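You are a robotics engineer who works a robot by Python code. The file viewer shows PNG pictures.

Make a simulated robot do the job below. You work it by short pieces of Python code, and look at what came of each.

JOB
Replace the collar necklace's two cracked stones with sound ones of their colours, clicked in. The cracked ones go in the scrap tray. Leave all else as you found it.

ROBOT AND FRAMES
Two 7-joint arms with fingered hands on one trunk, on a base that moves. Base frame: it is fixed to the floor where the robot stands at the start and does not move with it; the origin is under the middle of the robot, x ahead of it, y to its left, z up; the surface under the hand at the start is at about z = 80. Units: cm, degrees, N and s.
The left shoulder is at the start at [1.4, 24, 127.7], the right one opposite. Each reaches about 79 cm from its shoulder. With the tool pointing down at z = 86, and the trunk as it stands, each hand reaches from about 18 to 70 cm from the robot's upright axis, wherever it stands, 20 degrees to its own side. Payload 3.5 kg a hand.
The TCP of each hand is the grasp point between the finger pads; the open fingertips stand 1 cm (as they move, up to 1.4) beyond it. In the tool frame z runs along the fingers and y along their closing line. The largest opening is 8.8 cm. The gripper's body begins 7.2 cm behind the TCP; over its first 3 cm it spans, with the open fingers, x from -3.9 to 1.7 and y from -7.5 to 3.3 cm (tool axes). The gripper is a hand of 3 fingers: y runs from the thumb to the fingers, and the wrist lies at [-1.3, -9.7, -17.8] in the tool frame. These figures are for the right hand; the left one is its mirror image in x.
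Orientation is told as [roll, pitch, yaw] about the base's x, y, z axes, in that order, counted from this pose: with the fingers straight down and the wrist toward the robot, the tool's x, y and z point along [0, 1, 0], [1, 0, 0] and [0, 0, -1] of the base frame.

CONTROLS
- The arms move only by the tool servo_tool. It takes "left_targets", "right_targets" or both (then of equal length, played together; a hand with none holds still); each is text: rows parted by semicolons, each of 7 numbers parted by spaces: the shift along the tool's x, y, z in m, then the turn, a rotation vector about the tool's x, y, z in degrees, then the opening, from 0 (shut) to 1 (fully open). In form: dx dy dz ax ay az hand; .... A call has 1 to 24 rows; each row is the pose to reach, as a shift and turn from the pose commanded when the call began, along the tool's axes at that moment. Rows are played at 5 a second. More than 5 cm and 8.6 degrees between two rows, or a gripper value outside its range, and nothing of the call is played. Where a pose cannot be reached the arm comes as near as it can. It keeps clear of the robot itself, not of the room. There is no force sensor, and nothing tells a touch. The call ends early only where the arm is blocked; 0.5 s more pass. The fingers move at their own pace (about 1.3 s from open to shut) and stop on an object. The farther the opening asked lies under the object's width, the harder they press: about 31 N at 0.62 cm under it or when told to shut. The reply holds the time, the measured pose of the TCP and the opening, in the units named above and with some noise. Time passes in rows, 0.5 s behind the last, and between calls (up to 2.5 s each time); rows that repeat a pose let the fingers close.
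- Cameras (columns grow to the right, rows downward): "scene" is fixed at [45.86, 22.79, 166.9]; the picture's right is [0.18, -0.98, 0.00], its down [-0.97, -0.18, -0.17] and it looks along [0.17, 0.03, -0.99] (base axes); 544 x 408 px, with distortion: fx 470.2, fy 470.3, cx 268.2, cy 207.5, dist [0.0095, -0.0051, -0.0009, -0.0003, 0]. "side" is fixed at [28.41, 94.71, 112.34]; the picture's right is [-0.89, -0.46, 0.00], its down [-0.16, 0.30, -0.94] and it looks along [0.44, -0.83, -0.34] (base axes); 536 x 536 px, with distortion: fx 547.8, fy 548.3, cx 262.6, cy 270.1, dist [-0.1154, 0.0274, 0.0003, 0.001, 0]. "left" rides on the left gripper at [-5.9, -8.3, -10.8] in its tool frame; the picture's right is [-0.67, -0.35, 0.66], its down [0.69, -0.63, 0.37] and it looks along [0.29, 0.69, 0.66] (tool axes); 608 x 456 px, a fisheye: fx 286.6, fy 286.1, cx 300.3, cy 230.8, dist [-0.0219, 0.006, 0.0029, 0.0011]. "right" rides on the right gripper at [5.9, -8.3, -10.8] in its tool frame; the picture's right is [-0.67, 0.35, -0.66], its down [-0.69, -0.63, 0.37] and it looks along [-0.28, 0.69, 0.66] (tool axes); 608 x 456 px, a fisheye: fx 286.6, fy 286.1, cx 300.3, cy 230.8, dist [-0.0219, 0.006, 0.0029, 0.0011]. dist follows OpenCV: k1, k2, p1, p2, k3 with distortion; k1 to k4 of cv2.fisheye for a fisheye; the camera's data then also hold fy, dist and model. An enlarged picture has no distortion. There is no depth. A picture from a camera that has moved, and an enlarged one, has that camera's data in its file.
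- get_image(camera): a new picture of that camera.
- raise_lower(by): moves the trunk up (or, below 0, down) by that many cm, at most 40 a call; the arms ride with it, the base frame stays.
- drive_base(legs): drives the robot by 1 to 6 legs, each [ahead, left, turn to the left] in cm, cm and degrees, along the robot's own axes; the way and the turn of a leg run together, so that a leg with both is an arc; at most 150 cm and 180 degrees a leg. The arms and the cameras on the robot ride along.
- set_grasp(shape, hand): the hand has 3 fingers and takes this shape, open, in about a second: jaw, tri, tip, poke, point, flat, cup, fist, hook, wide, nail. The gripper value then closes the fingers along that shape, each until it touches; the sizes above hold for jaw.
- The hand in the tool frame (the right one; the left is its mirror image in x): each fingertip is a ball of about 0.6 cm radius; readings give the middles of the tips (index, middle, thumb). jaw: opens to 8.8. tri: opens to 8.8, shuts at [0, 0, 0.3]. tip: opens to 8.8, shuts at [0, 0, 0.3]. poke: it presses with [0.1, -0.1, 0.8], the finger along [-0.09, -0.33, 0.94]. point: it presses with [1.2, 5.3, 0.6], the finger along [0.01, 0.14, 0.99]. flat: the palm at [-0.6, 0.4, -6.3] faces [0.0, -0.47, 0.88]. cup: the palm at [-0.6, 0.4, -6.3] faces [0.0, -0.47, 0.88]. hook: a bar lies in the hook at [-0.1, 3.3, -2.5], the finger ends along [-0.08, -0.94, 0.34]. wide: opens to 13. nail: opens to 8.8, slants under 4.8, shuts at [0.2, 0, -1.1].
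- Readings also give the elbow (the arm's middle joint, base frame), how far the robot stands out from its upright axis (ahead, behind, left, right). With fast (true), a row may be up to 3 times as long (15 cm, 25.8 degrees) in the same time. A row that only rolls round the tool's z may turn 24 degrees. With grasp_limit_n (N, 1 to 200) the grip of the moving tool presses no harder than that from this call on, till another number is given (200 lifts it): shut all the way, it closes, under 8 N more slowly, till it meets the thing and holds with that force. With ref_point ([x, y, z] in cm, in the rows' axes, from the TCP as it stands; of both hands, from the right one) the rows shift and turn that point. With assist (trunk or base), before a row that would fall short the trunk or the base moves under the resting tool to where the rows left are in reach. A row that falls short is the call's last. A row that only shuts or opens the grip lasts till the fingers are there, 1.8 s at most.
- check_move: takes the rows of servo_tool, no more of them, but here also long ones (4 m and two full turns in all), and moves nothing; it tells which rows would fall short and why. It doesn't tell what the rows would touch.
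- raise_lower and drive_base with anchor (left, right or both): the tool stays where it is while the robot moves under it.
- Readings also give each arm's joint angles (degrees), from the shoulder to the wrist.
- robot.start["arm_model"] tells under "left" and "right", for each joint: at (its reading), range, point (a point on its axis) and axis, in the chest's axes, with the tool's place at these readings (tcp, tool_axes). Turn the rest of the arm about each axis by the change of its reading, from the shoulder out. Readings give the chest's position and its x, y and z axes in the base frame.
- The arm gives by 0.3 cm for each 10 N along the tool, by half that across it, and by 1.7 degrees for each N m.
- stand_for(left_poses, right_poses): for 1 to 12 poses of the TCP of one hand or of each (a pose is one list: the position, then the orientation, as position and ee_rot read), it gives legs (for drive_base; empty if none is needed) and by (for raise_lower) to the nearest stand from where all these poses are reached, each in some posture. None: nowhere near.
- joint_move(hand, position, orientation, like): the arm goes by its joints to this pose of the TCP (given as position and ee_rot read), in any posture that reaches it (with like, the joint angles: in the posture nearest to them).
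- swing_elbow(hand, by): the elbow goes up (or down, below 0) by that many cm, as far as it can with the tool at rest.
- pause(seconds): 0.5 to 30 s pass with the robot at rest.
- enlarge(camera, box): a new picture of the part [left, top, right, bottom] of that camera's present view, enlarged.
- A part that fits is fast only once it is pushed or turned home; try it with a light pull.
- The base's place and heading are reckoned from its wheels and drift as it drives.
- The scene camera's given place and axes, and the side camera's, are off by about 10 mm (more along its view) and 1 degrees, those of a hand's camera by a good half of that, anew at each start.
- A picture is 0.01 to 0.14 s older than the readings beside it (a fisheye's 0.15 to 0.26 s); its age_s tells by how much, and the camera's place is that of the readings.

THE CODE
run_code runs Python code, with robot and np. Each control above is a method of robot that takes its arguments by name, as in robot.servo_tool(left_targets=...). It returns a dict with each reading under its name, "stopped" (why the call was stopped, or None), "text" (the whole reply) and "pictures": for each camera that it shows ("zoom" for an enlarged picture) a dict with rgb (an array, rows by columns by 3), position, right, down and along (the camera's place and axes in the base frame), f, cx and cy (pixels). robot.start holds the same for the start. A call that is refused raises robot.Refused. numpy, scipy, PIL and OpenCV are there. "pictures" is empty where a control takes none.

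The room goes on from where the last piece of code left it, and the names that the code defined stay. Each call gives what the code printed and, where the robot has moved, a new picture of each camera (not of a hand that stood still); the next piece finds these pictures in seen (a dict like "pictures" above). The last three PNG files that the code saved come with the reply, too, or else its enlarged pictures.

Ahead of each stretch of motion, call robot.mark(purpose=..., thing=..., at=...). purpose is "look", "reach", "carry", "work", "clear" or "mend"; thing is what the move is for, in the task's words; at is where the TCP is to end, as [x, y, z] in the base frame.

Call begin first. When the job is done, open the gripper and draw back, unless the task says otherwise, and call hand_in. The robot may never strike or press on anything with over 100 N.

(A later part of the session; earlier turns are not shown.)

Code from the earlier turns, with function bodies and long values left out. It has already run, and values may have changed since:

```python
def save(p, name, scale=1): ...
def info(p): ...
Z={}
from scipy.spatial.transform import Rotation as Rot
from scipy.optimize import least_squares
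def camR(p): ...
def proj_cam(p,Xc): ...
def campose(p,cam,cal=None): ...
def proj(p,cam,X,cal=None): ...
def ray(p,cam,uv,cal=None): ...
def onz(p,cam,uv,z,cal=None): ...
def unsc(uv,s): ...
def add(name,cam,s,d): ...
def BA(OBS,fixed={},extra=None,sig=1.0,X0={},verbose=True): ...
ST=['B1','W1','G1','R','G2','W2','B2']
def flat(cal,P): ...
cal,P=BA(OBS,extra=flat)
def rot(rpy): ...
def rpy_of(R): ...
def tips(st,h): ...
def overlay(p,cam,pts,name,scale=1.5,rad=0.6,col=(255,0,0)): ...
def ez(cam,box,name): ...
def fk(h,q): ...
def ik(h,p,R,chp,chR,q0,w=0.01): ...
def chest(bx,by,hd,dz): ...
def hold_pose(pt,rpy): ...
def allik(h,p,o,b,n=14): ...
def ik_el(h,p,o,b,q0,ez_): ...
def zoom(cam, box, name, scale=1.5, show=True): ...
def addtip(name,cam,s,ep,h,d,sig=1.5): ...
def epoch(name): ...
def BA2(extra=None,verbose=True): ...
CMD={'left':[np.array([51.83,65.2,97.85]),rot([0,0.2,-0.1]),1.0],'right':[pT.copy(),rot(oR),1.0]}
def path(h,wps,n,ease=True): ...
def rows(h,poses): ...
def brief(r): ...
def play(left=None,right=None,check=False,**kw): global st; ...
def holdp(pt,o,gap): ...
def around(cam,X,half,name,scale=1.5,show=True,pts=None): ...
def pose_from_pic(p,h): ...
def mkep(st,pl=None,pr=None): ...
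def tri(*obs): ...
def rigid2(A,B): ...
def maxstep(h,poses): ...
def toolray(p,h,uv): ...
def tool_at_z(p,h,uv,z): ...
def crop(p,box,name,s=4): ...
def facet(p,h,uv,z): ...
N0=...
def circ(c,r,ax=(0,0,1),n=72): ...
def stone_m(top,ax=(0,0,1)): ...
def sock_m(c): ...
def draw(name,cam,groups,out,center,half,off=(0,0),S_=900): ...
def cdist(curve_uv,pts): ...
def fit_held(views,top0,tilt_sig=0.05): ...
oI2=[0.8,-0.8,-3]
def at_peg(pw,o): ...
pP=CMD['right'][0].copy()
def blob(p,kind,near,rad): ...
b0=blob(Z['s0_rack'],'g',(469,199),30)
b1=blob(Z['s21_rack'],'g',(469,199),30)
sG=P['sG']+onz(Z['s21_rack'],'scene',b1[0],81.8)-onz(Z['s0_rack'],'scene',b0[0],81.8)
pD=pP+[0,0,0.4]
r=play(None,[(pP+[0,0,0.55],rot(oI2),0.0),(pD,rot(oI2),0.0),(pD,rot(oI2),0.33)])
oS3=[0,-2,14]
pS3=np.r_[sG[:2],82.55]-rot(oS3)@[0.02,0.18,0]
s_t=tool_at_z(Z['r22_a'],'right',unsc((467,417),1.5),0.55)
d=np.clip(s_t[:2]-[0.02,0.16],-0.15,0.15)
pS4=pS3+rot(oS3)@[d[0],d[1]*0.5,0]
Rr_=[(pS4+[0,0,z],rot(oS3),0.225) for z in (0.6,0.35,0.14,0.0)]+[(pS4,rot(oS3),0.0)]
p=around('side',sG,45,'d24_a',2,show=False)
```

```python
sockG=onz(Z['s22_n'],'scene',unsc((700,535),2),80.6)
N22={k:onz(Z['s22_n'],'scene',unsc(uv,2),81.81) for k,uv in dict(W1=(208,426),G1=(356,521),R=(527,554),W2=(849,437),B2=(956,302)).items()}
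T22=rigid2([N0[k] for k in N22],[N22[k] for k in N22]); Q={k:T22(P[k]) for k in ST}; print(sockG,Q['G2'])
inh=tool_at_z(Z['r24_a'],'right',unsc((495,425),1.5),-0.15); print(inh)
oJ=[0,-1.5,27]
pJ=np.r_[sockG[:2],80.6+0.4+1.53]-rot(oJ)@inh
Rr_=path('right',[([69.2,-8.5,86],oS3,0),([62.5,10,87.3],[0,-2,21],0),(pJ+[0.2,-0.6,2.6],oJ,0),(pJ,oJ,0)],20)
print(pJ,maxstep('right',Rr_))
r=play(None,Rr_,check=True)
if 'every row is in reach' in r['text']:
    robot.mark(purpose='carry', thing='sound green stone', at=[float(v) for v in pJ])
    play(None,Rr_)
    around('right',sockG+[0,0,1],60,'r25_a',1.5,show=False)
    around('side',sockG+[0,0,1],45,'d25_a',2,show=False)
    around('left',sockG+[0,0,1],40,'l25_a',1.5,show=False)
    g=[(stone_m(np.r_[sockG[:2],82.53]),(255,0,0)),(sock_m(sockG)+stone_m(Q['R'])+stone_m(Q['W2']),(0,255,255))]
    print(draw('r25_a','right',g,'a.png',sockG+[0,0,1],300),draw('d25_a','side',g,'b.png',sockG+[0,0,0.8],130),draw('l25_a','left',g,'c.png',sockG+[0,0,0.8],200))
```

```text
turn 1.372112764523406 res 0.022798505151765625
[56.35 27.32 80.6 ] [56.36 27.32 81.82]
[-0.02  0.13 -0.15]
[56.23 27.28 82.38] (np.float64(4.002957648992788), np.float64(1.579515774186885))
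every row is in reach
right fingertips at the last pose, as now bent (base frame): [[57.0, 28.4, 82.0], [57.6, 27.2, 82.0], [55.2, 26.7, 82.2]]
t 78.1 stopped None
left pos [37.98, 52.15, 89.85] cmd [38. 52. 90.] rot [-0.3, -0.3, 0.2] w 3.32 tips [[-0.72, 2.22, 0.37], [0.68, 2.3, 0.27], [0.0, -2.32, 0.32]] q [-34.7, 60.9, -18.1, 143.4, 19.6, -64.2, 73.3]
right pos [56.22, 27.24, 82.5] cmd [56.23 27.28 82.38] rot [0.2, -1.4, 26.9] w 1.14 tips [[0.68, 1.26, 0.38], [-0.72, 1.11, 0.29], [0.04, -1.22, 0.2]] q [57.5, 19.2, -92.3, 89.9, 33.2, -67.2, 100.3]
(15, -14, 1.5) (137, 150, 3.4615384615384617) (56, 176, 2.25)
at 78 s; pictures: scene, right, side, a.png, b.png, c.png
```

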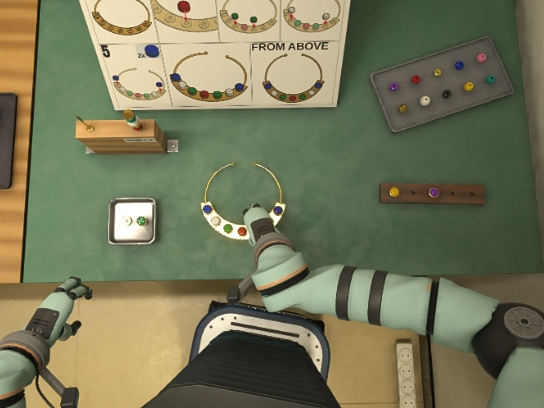

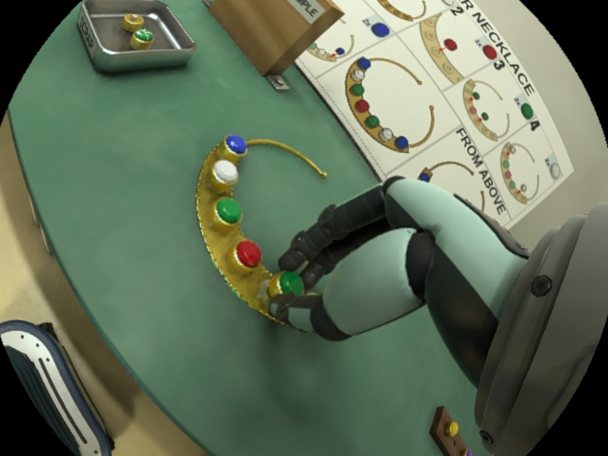

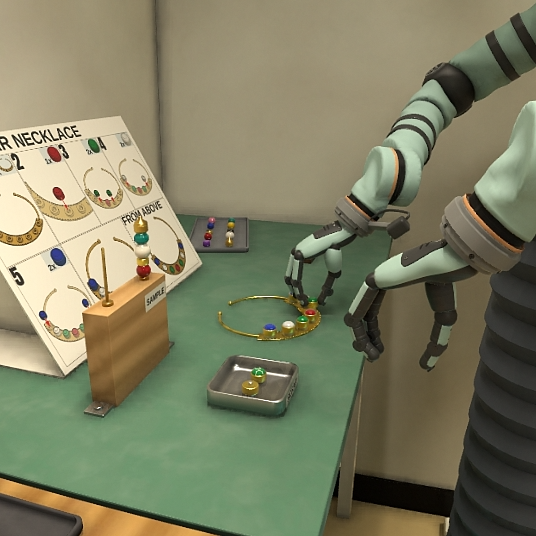

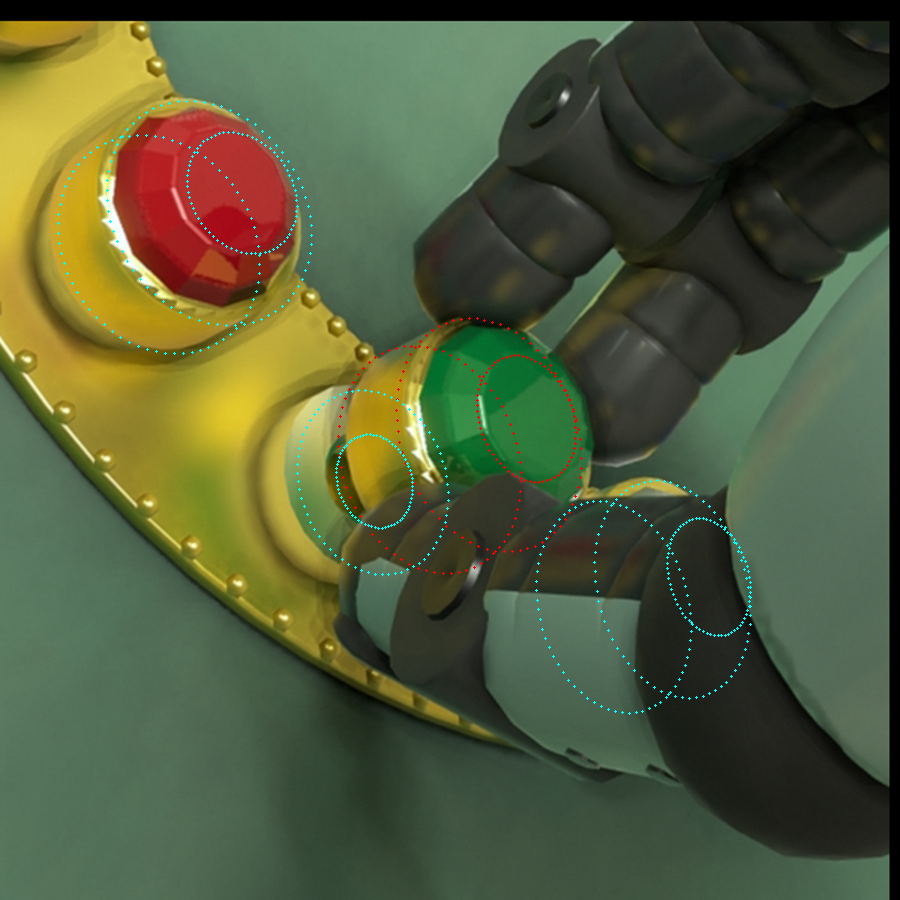

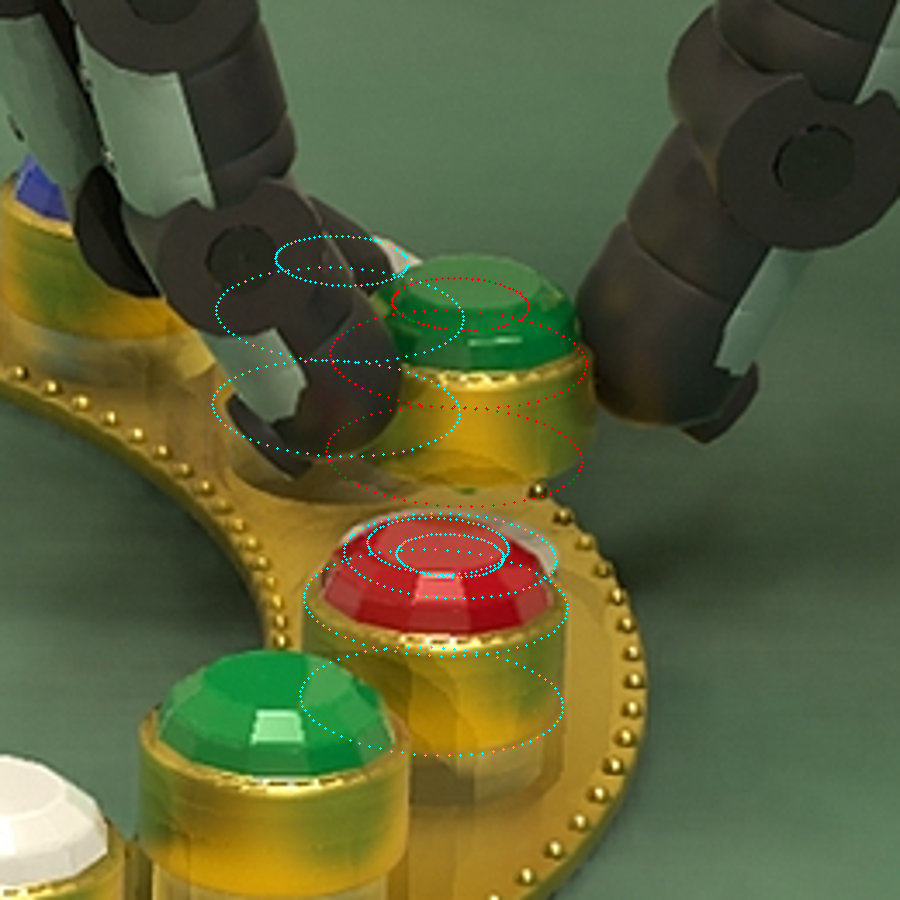

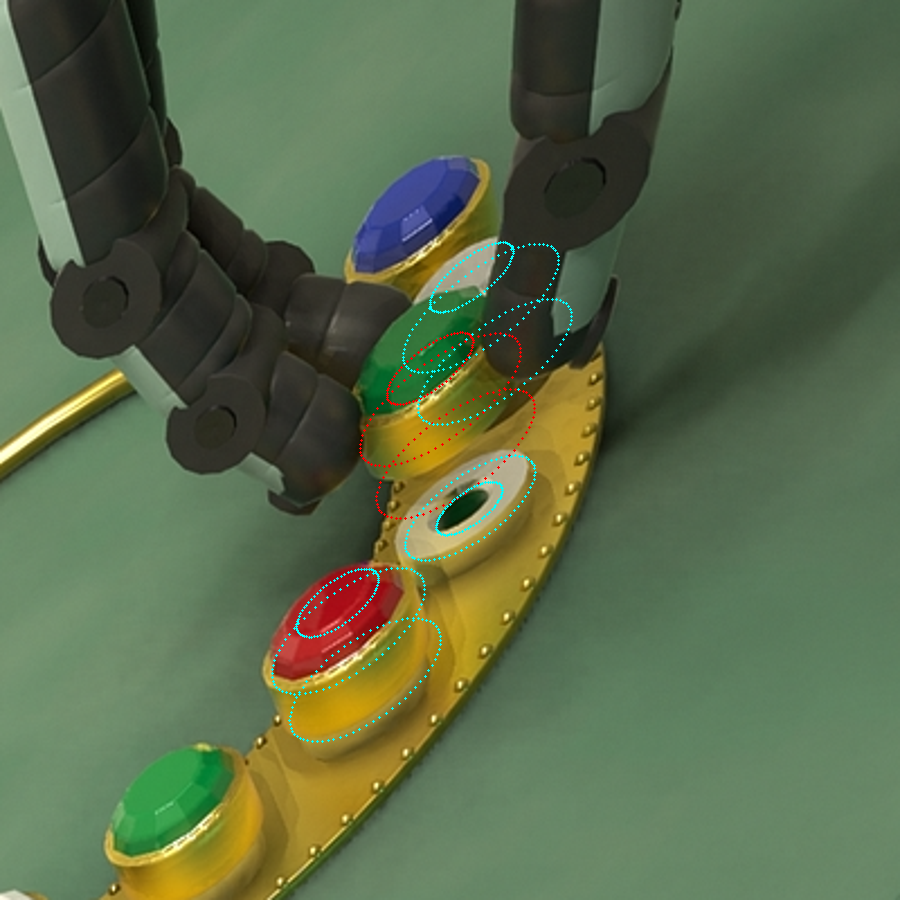

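```python
V=[dict(n='r25_a',c='right',g=(15,-14,1.5),static=[(circ(sockG,0.75),[(310,398),(292,425),(284,470),(292,510),(318,548)]),(circ(sockG,0.38),[(335,438),(325,465),(331,497)]),(Q['R'],(231,193))],
        held=[('top',(532,424)),(2,[(347,425),(355,385),(375,358),(352,470),(372,505)])]),
   dict(n='d25_a',c='side',g=(137,150,3.4615),static=[(Q['R'],(438,541))],held=[('top',(478,282)),(2,[(594,440),(575,468),(530,484),(470,488),(400,474),(365,458)])]),
   dict(n='l25_a',c='left',g=(56,176,2.25),static=[(sockG,(462,505)),(Q['R'],(331,598))],held=[(2,[(367,462),(390,480),(425,472),(470,445),(510,408)]),(1,[(362,428)])])]
top,ax,offs=fit_held(V,np.r_[sockG[:2],82.6])
dpeg=top-1.53*ax-sockG; print('peg - socket',dpeg)
g=[(stone_m(top,ax),(255,0,0)),(sock_m(sockG)+stone_m(Q['R']),(0,255,255))]
draw('r25_a','right',g,'a.png',sockG+[0,0,1],240,offs[0]),draw('d25_a','side',g,'b.png',sockG+[0,0,0.8],130,offs[1]),draw('l25_a','left',g,'c.png',sockG+[0,0,0.8],150,offs[2])
```

```text
rms 1.4269150673835975 top [56.28 27.22 82.79] tilt deg [-1.81 -1.91] offs [-8.91 -2.04  0.63  4.78 -4.01 -4.63] peg tip [56.33 27.27 81.26]
peg - socket [-0.02 -0.05  0.66]
at 78 s; pictures: a.png, b.png, c.png
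```

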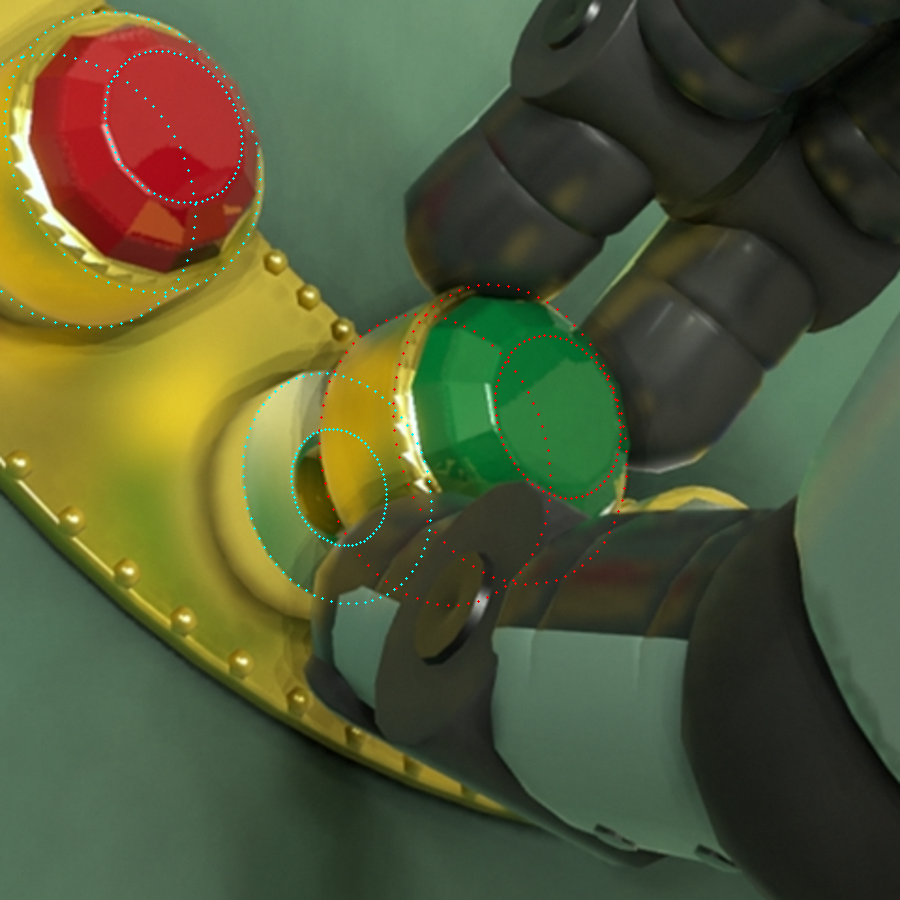

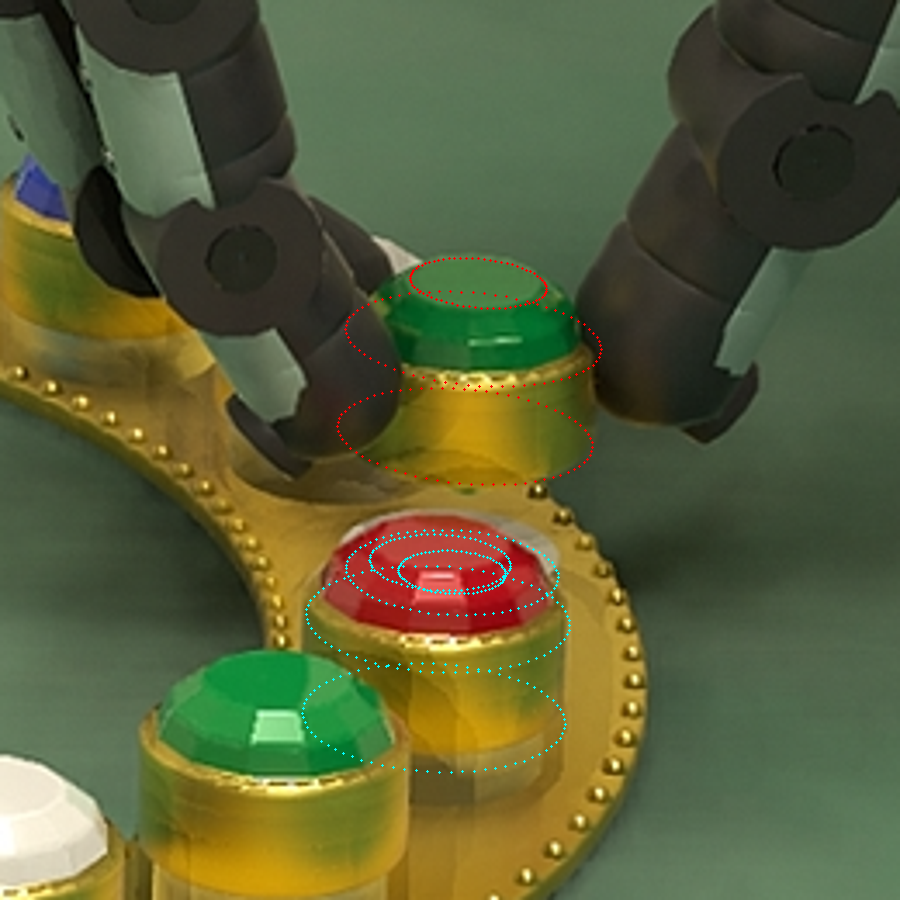

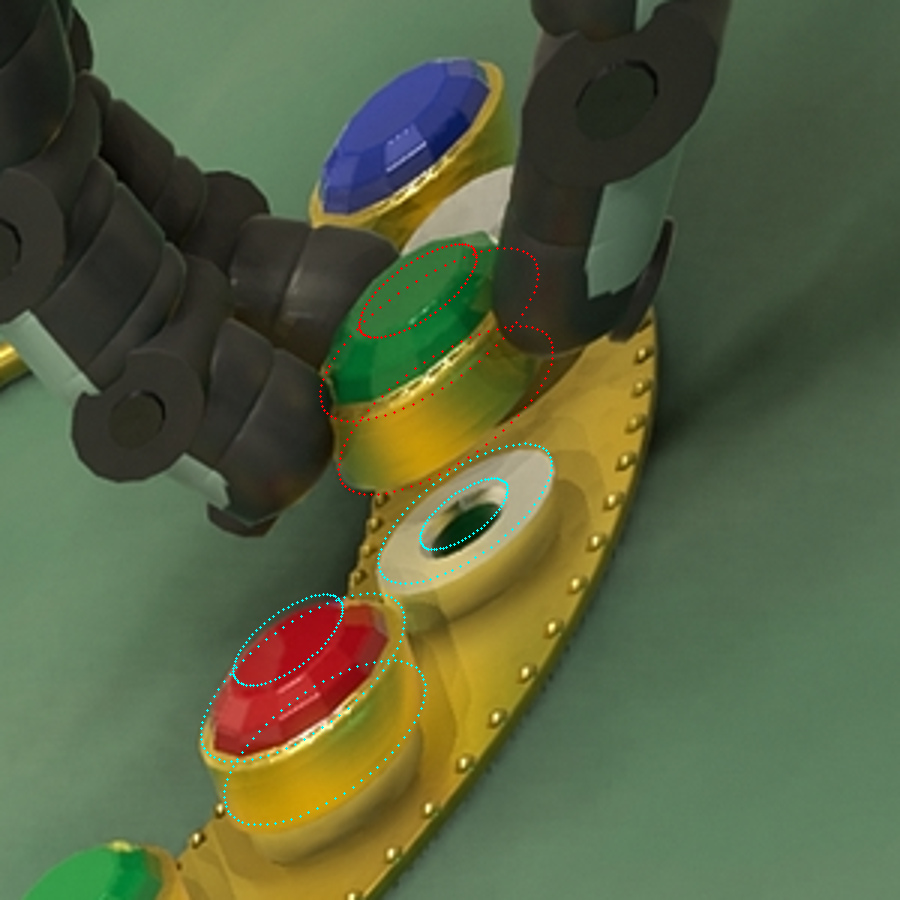

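```python
around('right',sockG+[0,0,1],60,'r26_a',1.5,show=False)
around('side',sockG+[0,0,1],45,'d26_a',2,show=False)
around('left',sockG+[0,0,1],40,'l26_a',1.5,show=False)
for a,b in(('r25_a','r26_a'),('d25_a','d26_a'),('l25_a','l26_a')): print(np.abs(Z[a]['rgb'].astype(float)-Z[b]['rgb']).mean(),Z[a]['position'],Z[b]['position'],Z[a]['cx'],Z[b]['cx'],Z[a]['cy'],Z[b]['cy'],Z[b]['age_s'])
print(draw('r26_a','right',[],'a.png',sockG+[0,0,1],240),draw('d26_a','side',[],'b.png',sockG+[0,0,0.8],100),draw('l26_a','left',[],'c.png',sockG+[0,0,0.8],150))
```

```text
5.151945189866113 [45.88 28.52 93.12] [45.88 28.52 93.12] 393.4 393.4 13.2 13.2 0.161
0.8409526527808717 [ 28.41  94.71 112.34] [ 28.41  94.71 112.34] -20.1 -20.1 66.3 66.3 0.109
2.2698630828716526 [ 29.59  46.36 100.64] [ 29.59  46.36 100.64] -286.3 -286.3 1154.0 1154.0 0.209
(75, 45, 1.875) (167, 180, 4.5) (106, 226, 3.0)
at 78 s; pictures: a.png, b.png, c.png
```

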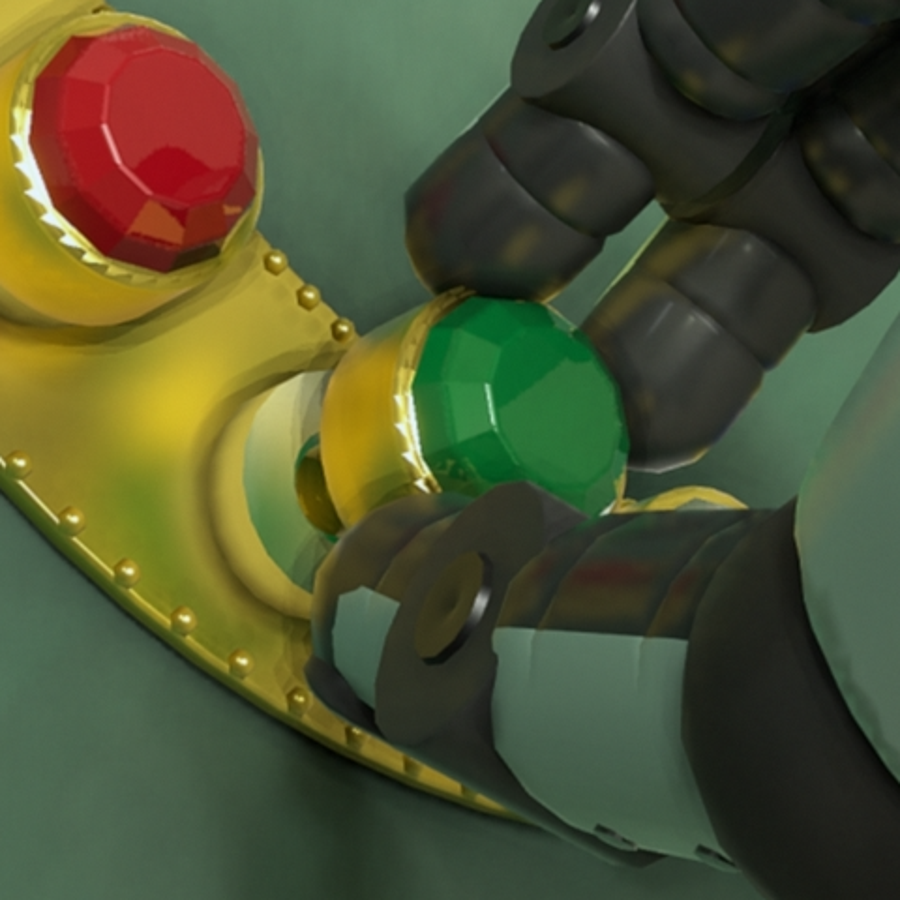

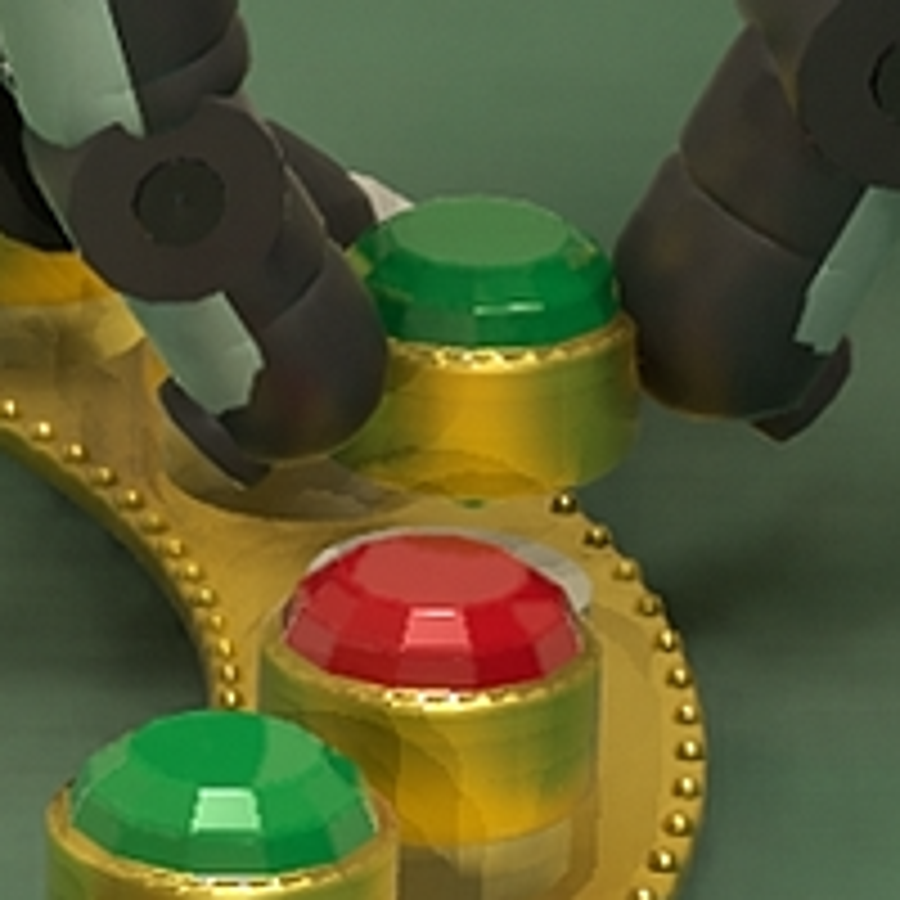

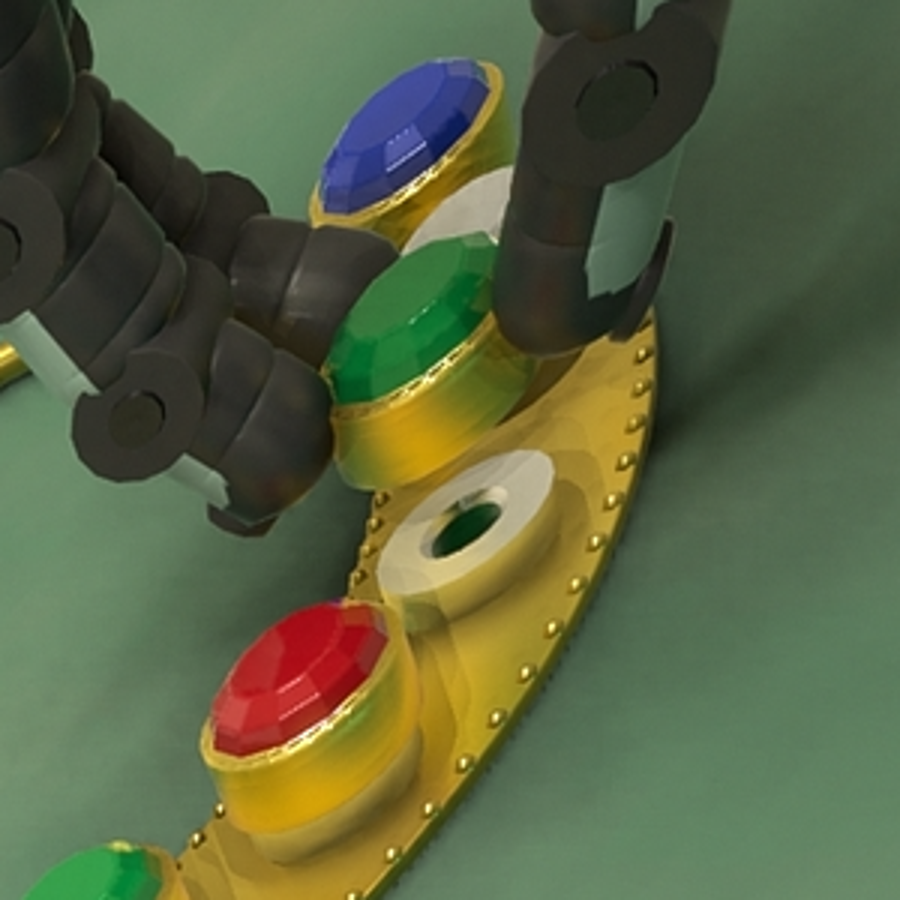

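```python
def fit_held(views,top0,tilt_sig=0.06):
    lab=[]
    def res(x):
        lab.clear()
        top=x[:3]; ax=np.array([x[3],x[4],1.]); m=stone_m(top,ax); out=[x[3:5]/tilt_sig]; lab.append('tilt')
        for i,v in enumerate(views):
            p=Z[v['n']]; x0,y0,s=v['g']; off=x[5+2*i:7+2*i]; U=lambda pts:(np.array(pts,float)+0.5)/s-0.5+[x0,y0]
            for geo,pts in v['static']:
                if np.ndim(geo)==1: out.append((proj(p,v['c'],geo)[0]+off-U(pts))/0.5)
                else: out.append(cdist(proj(p,v['c'],geo)+off,U(pts))/1.0)
                lab.append(v['c']+' static')
            for k,pts in v['held']:
                if k=='top': out.append((proj(p,v['c'],top)[0]+off-U(pts))/1.0)
                else: out.append(cdist(proj(p,v['c'],m[k])+off,U(pts))/1.5)
                lab.append(v['c']+' held '+str(k))
        res.out=out
        return np.concatenate(out)
    s=least_squares(res,np.r_[top0,0,0,np.zeros(2*len(views))]); res(s.x)
    for l,o in zip(lab,res.out): print(l,o)
    x=s.x; ax=np.array([x[3],x[4],1.]); ax/=np.linalg.norm(ax)
    print('rms',np.sqrt(np.mean(s.fun**2)),'top',x[:3],'tilt deg',np.degrees(x[3:5]),'offs',x[5:],'peg tip',x[:3]-1.53*ax)
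    return x[:3],ax,x[5:].reshape(-1,2)
V=[dict(n='r26_a',c='right',g=(75,45,1.875),static=[(circ(sockG,0.75),[(275,385),(252,420),(245,465),(255,515),(280,562),(312,593)]),(circ(sockG,0.38),[(312,434),(296,460),(296,492),(310,525)]),(Q['R'],(174,127))],
        held=[('top',(561,420)),(2,[(322,420),(330,375),(352,342),(326,475),(343,520)])]),
   dict(n='d26_a',c='side',g=(167,180,4.5),static=[(Q['R'],(435,568))],held=[('top',(486,230)),(2,[(636,430),(620,462),(560,488),(480,497),(400,486),(345,460)])]),
   dict(n='l26_a',c='left',g=(106,226,3.0),static=[(sockG,(466,522)),(Q['R'],(292,645))],held=[('top',(420,289)),(2,[(336,462),(350,485),(385,488),(440,467),(500,420)])])]
top,ax,offs=fit_held(V,np.r_[sockG[:2],82.6])
dpeg=top-1.53*ax-sockG; print('peg - socket',dpeg)
for sub in ([0,1],[0,2]):
    t_,a_,_=fit_held([V[i] for i in sub],top); print(sub,'peg - socket',t_-1.53*a_-sockG)
```

```text
tilt [-0.29 -0.86]
right static [ 2.51  1.05 -0.66 -2.09 -1.6   0.46]
right static [-0.02 -0.84 -1.21 -0.13]
right static [ 1.54 -2.32]
right held top [-0.01 -0.44]
right held 2 [ 0.04  1.4   1.14 -0.6  -1.49]
side static [0.76 4.1 ]
side held top [-1.06 -2.34]
side held 2 [0.81 1.11 1.88 2.62 2.49 1.21]
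left static [-0.14 -3.03]
left static [-1.45 -0.98]
left held top [0.23 2.47]
left held 2 [ 1.66 -1.3  -2.36 -2.62 -3.45]
rms 1.7108475199178852 top [56.33 27.19 82.74] tilt deg [-1.   -2.97] offs [-8.36 -2.58  0.6   0.65 -3.1  -3.41] peg tip [56.35 27.27 81.21]
peg - socket [ 0.   -0.05  0.61]
tilt [-0.19 -0.8 ]
right static [ 2.63  1.25 -0.43 -1.87 -1.41  0.59]
right static [ 0.09 -0.63 -0.99  0.05]
right static [ 1.99 -2.36]
right held top [-1.3  -0.31]
right held 2 [-0.4   1.1   1.13 -1.08 -1.96]
side static [1.85 2.1 ]
side held top [-2.39 -0.99]
side held 2 [1.53 0.9  1.2  1.7  1.41 0.01]
rms 1.3861496238134796 top [56.37 27.19 82.67] tilt deg [-0.65 -2.75] offs [-8.14 -2.6   1.14 -0.34] peg tip [56.39 27.26 81.14]
[0, 1] peg - socket [ 0.04 -0.06  0.54]
tilt [-0.79 -1.32]
right static [ 2.66  1.08 -0.71 -2.24 -1.82  0.21]
right static [ 0.15 -0.84 -1.34 -0.36]
right static [ 1.39 -1.82]
right held top [ 1.23 -1.26]
right held 2 [-0.    0.81 -0.23 -0.26 -0.76]
left static [-0.11 -1.46]
left static [-1.41  0.6 ]
left held top [ 1.27 -0.89]
left held 2 [ 0.47 -0.33 -0.6  -1.23 -2.55]
rms 1.2172647839542843 top [56.22 27.21 82.88] tilt deg [-2.7  -4.55] offs [-8.44 -2.33 -3.08 -2.63] peg tip [56.29 27.33 81.36]
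[0, 2] peg - socket [-0.06  0.01  0.76]
at 78 s; pictures: none, as the robot has not moved
```

```python
RJ=Rot.from_rotvec(np.radians([-2.0,0.7,0])).as_matrix()@CMD['right'][1]
peg_t=np.array([inh[0],inh[1],1.35])
pegw=CMD['right'][0]+CMD['right'][1]@peg_t+[-0.01,0.05,0]
def at_peg2(z): return pegw-[0,0,z]-RJ@peg_t
robot.mark(purpose='work', thing='sound green stone', at=[float(v) for v in at_peg2(0.78)])
play(None,[(at_peg2(z),RJ,0.0) for z in (0.15,0.35,0.57,0.78)])
around('right',sockG+[0,0,1],60,'r27_a',1.5,show=False)
around('side',sockG+[0,0,1],45,'d27_a',2,show=False)
around('left',sockG+[0,0,1],40,'l27_a',1.5,show=False)
g=[(stone_m(Q['G2']),(255,0,0))]
print(draw('r27_a','right',[],'a.png',sockG+[0,0,1],240),draw('d27_a','side',g,'b.png',sockG+[0,0,0.8],100),draw('l27_a','left',[],'c.png',sockG+[0,0,0.8],150))
```

```text
t 79.2 stopped None
left pos [37.98, 52.14, 89.86] cmd [38. 52. 90.] rot [-0.3, -0.3, 0.2] w 3.32 tips [[-0.72, 2.22, 0.37], [0.68, 2.3, 0.27], [0.0, -2.32, 0.32]] q [-34.7, 60.9, -18.1, 143.4, 19.6, -64.2, 73.3]
right pos [56.21, 27.41, 81.82] cmd [56.24 27.38 81.6 ] rot [-1.4, 0.2, 27.1] w 1.15 tips [[0.68, 1.26, 0.38], [-0.72, 1.11, 0.29], [0.04, -1.22, 0.2]] q [57.8, 17.4, -92.7, 87.3, 35.4, -68.0, 98.8]
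(68, 48, 1.875) (167, 180, 4.5) (106, 226, 3.0)
at 79 s; pictures: scene, right, side, a.png, b.png, c.png
```

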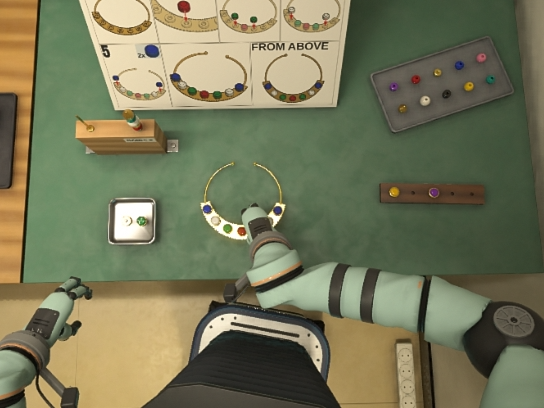

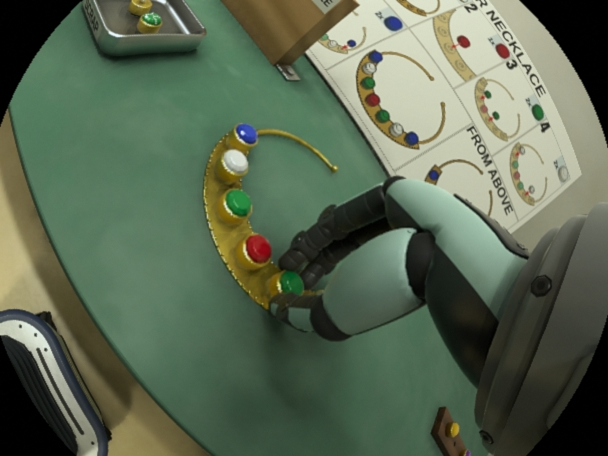

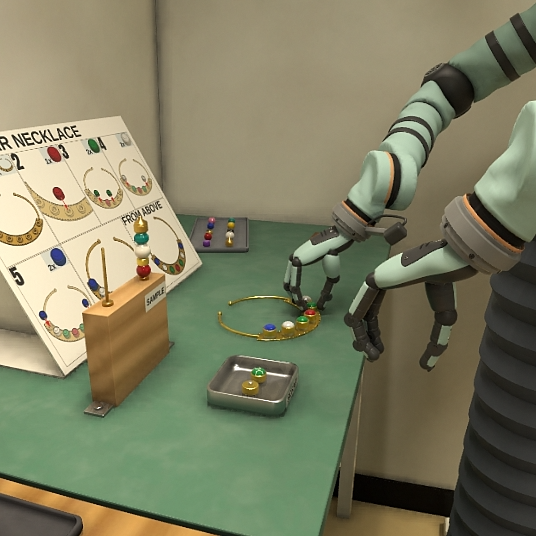

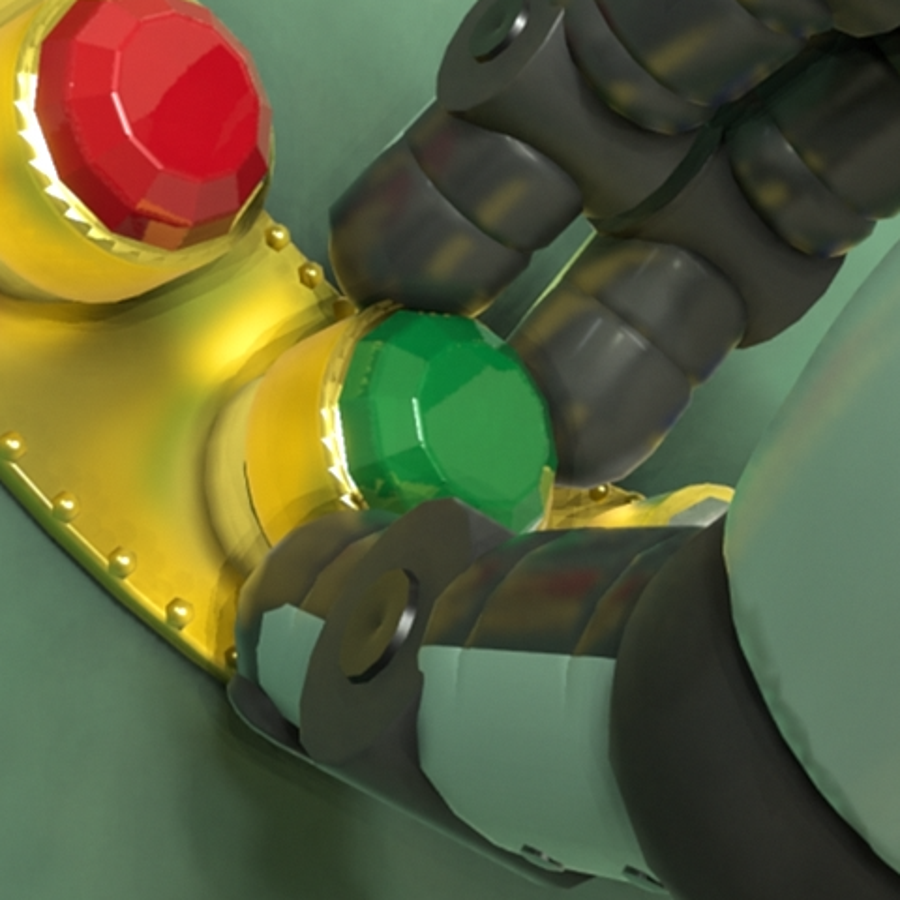

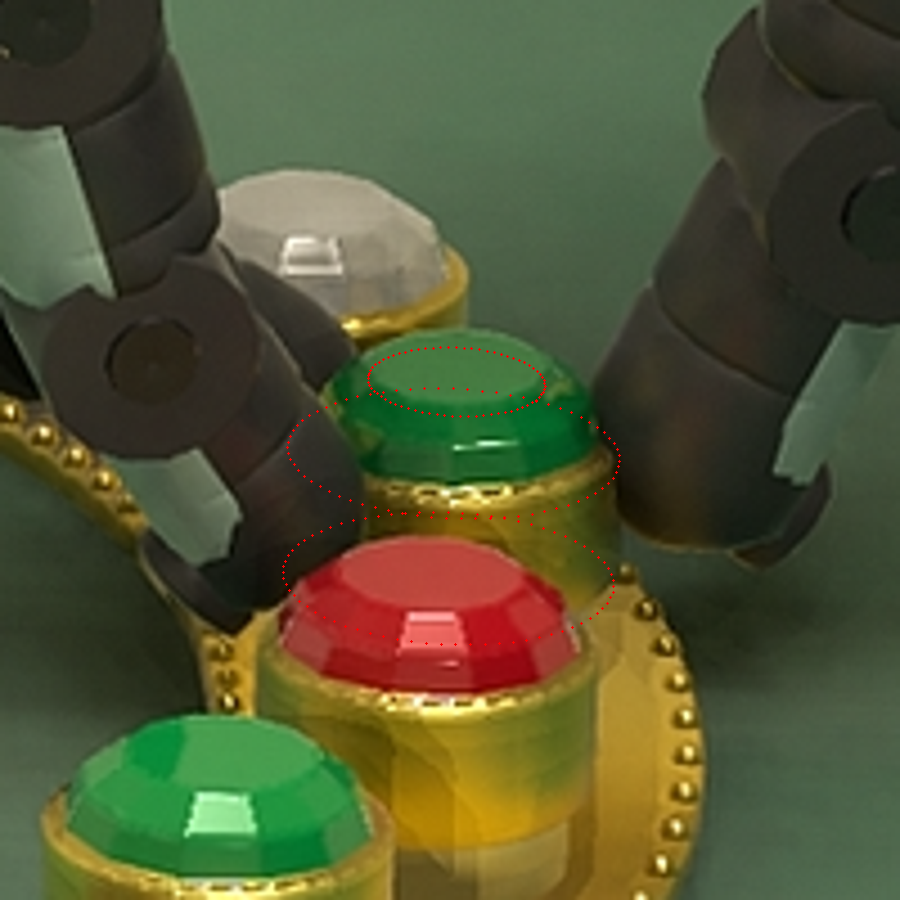

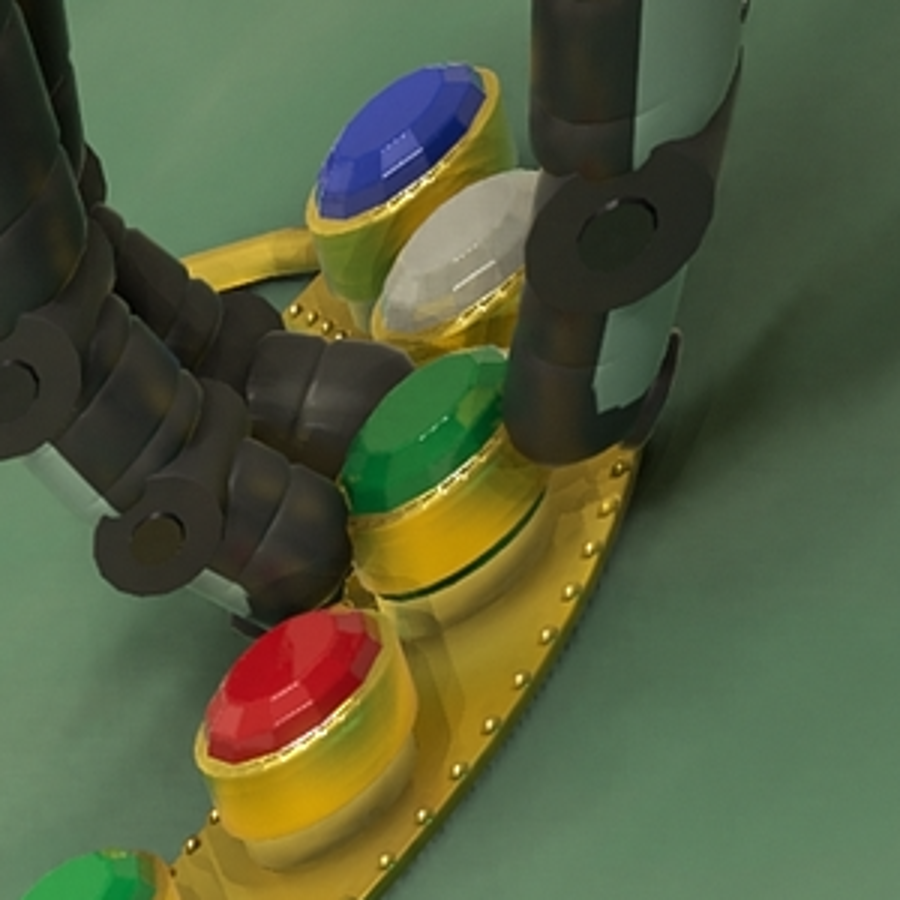

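```python
robot.mark(purpose='work', thing='sound green stone', at=[float(v) for v in at_peg2(1.4)])
play(None,[(at_peg2(z),RJ,0.0) for z in (0.9,1.05,1.2,1.32,1.4)],grasp_limit_n=8)
around('right',sockG+[0,0,1],60,'r28_a',1.5,show=False)
around('side',sockG+[0,0,1],45,'d28_a',2,show=False)
around('left',sockG+[0,0,1],40,'l28_a',1.5,show=False)
print(pose_from_pic(Z['r28_a'],'right')[0])
print(draw('r28_a','right',[],'a.png',sockG+[0,0,1],240),draw('d28_a','side',g,'b.png',sockG+[0,0,0.8],100),draw('l28_a','left',[],'c.png',sockG+[0,0,0.8],150))
```

```text
t 80.3 stopped None
left pos [37.73, 52.23, 89.81] cmd [38. 52. 90.] rot [-0.3, -0.3, 0.2] w 3.32 tips [[-0.72, 2.22, 0.37], [0.68, 2.3, 0.27], [0.0, -2.32, 0.32]] q [-34.7, 61.0, -18.1, 143.3, 19.6, -64.0, 73.3]
right pos [56.14, 27.55, 81.41] cmd [56.24 27.38 80.98] rot [-1.6, 0.0, 27.1] w 1.22 tips [[0.68, 1.21, 0.28], [-0.83, 1.06, 0.27], [0.04, -1.22, 0.2]] q [57.4, 17.1, -92.7, 86.5, 34.7, -67.4, 98.6]
[56.24 27.4  81.36]
(67, 48, 1.875) (167, 180, 4.5) (105, 226, 3.0)
at 80 s; pictures: scene, right, side, a.png, b.png, c.png
```

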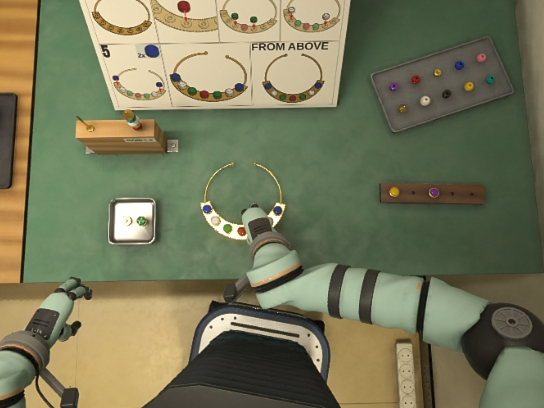

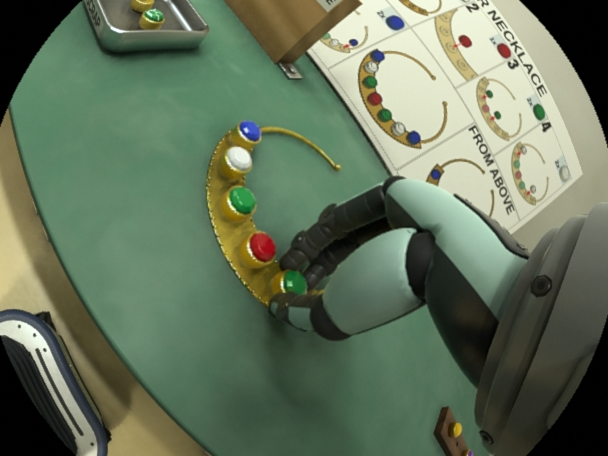

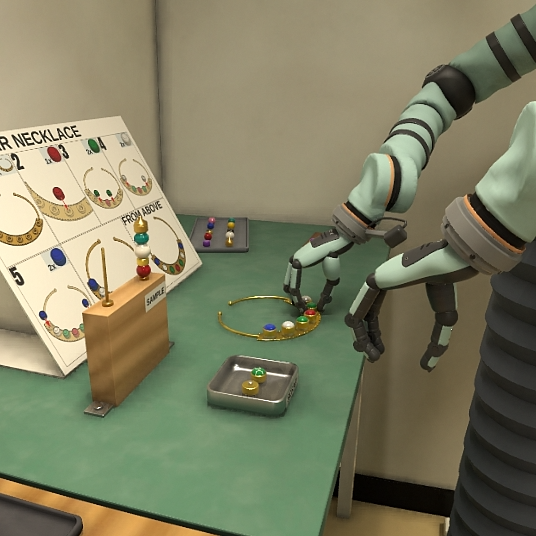

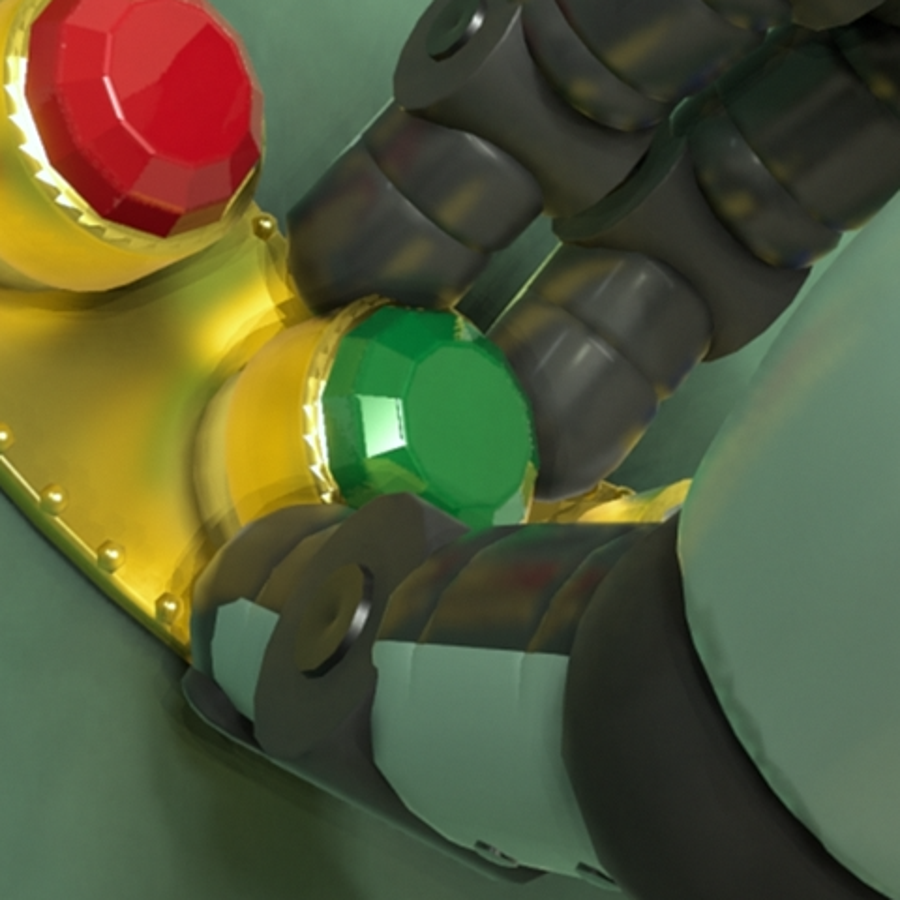

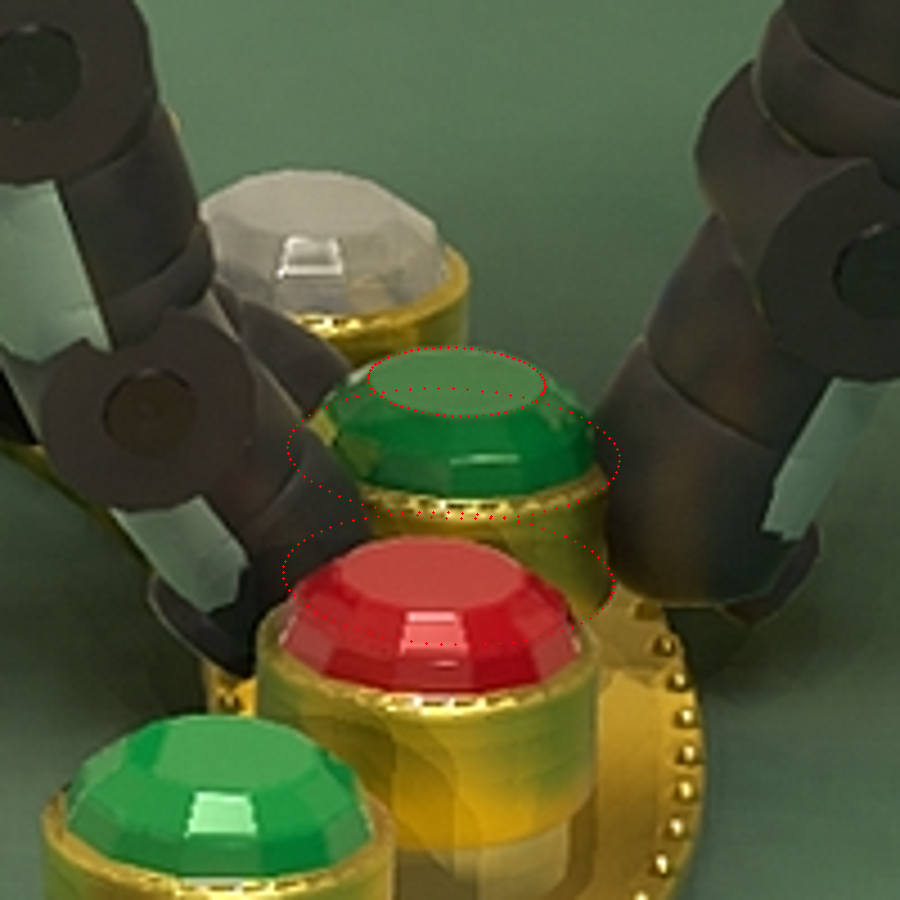

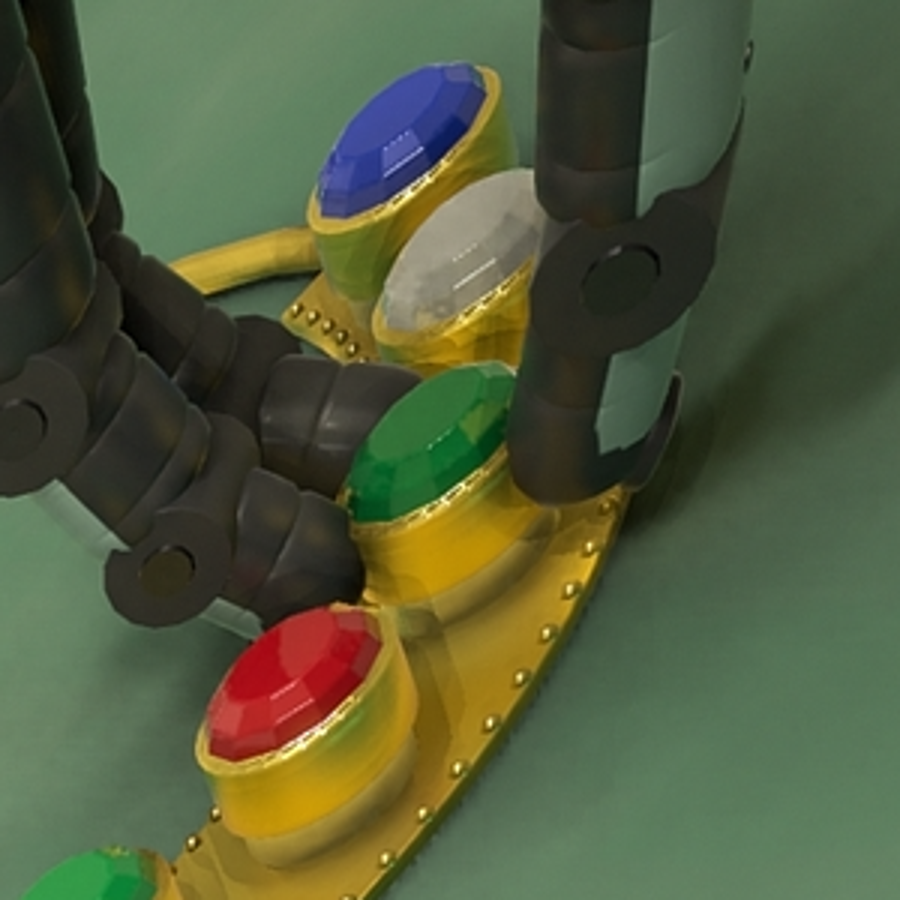

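```python
pP=CMD['right'][0].copy()
robot.mark(purpose='work', thing='sound green stone (light pull)', at=[float(v) for v in pP+[0,0,0.72]])
play(None,[(pP+[0,0,z],RJ,0.0) for z in (0.25,0.45,0.6,0.72)],grasp_limit_n=6)
around('side',sockG+[0,0,1],45,'d29_a',2,show=False)
around('left',sockG+[0,0,1],40,'l29_a',1.5,show=False)
print(draw('d29_a','side',g,'b.png',sockG+[0,0,0.8],200),draw('l29_a','left',[],'c.png',sockG+[0,0,0.8],150))
```

```text
t 81.3 stopped None
left pos [37.82, 52.09, 89.71] cmd [38. 52. 90.] rot [-0.3, -0.3, 0.2] w 3.32 tips [[-0.72, 2.22, 0.37], [0.68, 2.3, 0.27], [0.0, -2.32, 0.32]] q [-34.7, 61.0, -18.1, 143.5, 19.6, -64.2, 73.3]
right pos [56.29, 27.4, 81.72] cmd [56.24 27.38 81.7 ] rot [-1.4, 0.2, 27.1] w 1.15 tips [[0.82, 1.24, 0.41], [-0.83, 1.06, 0.27], [0.04, -1.22, 0.2]] q [57.6, 17.4, -92.4, 87.3, 35.4, -68.1, 98.5]
(67, 80, 2.25) (103, 228, 3.0)
at 81 s; pictures: scene, right, side, b.png, c.png
```

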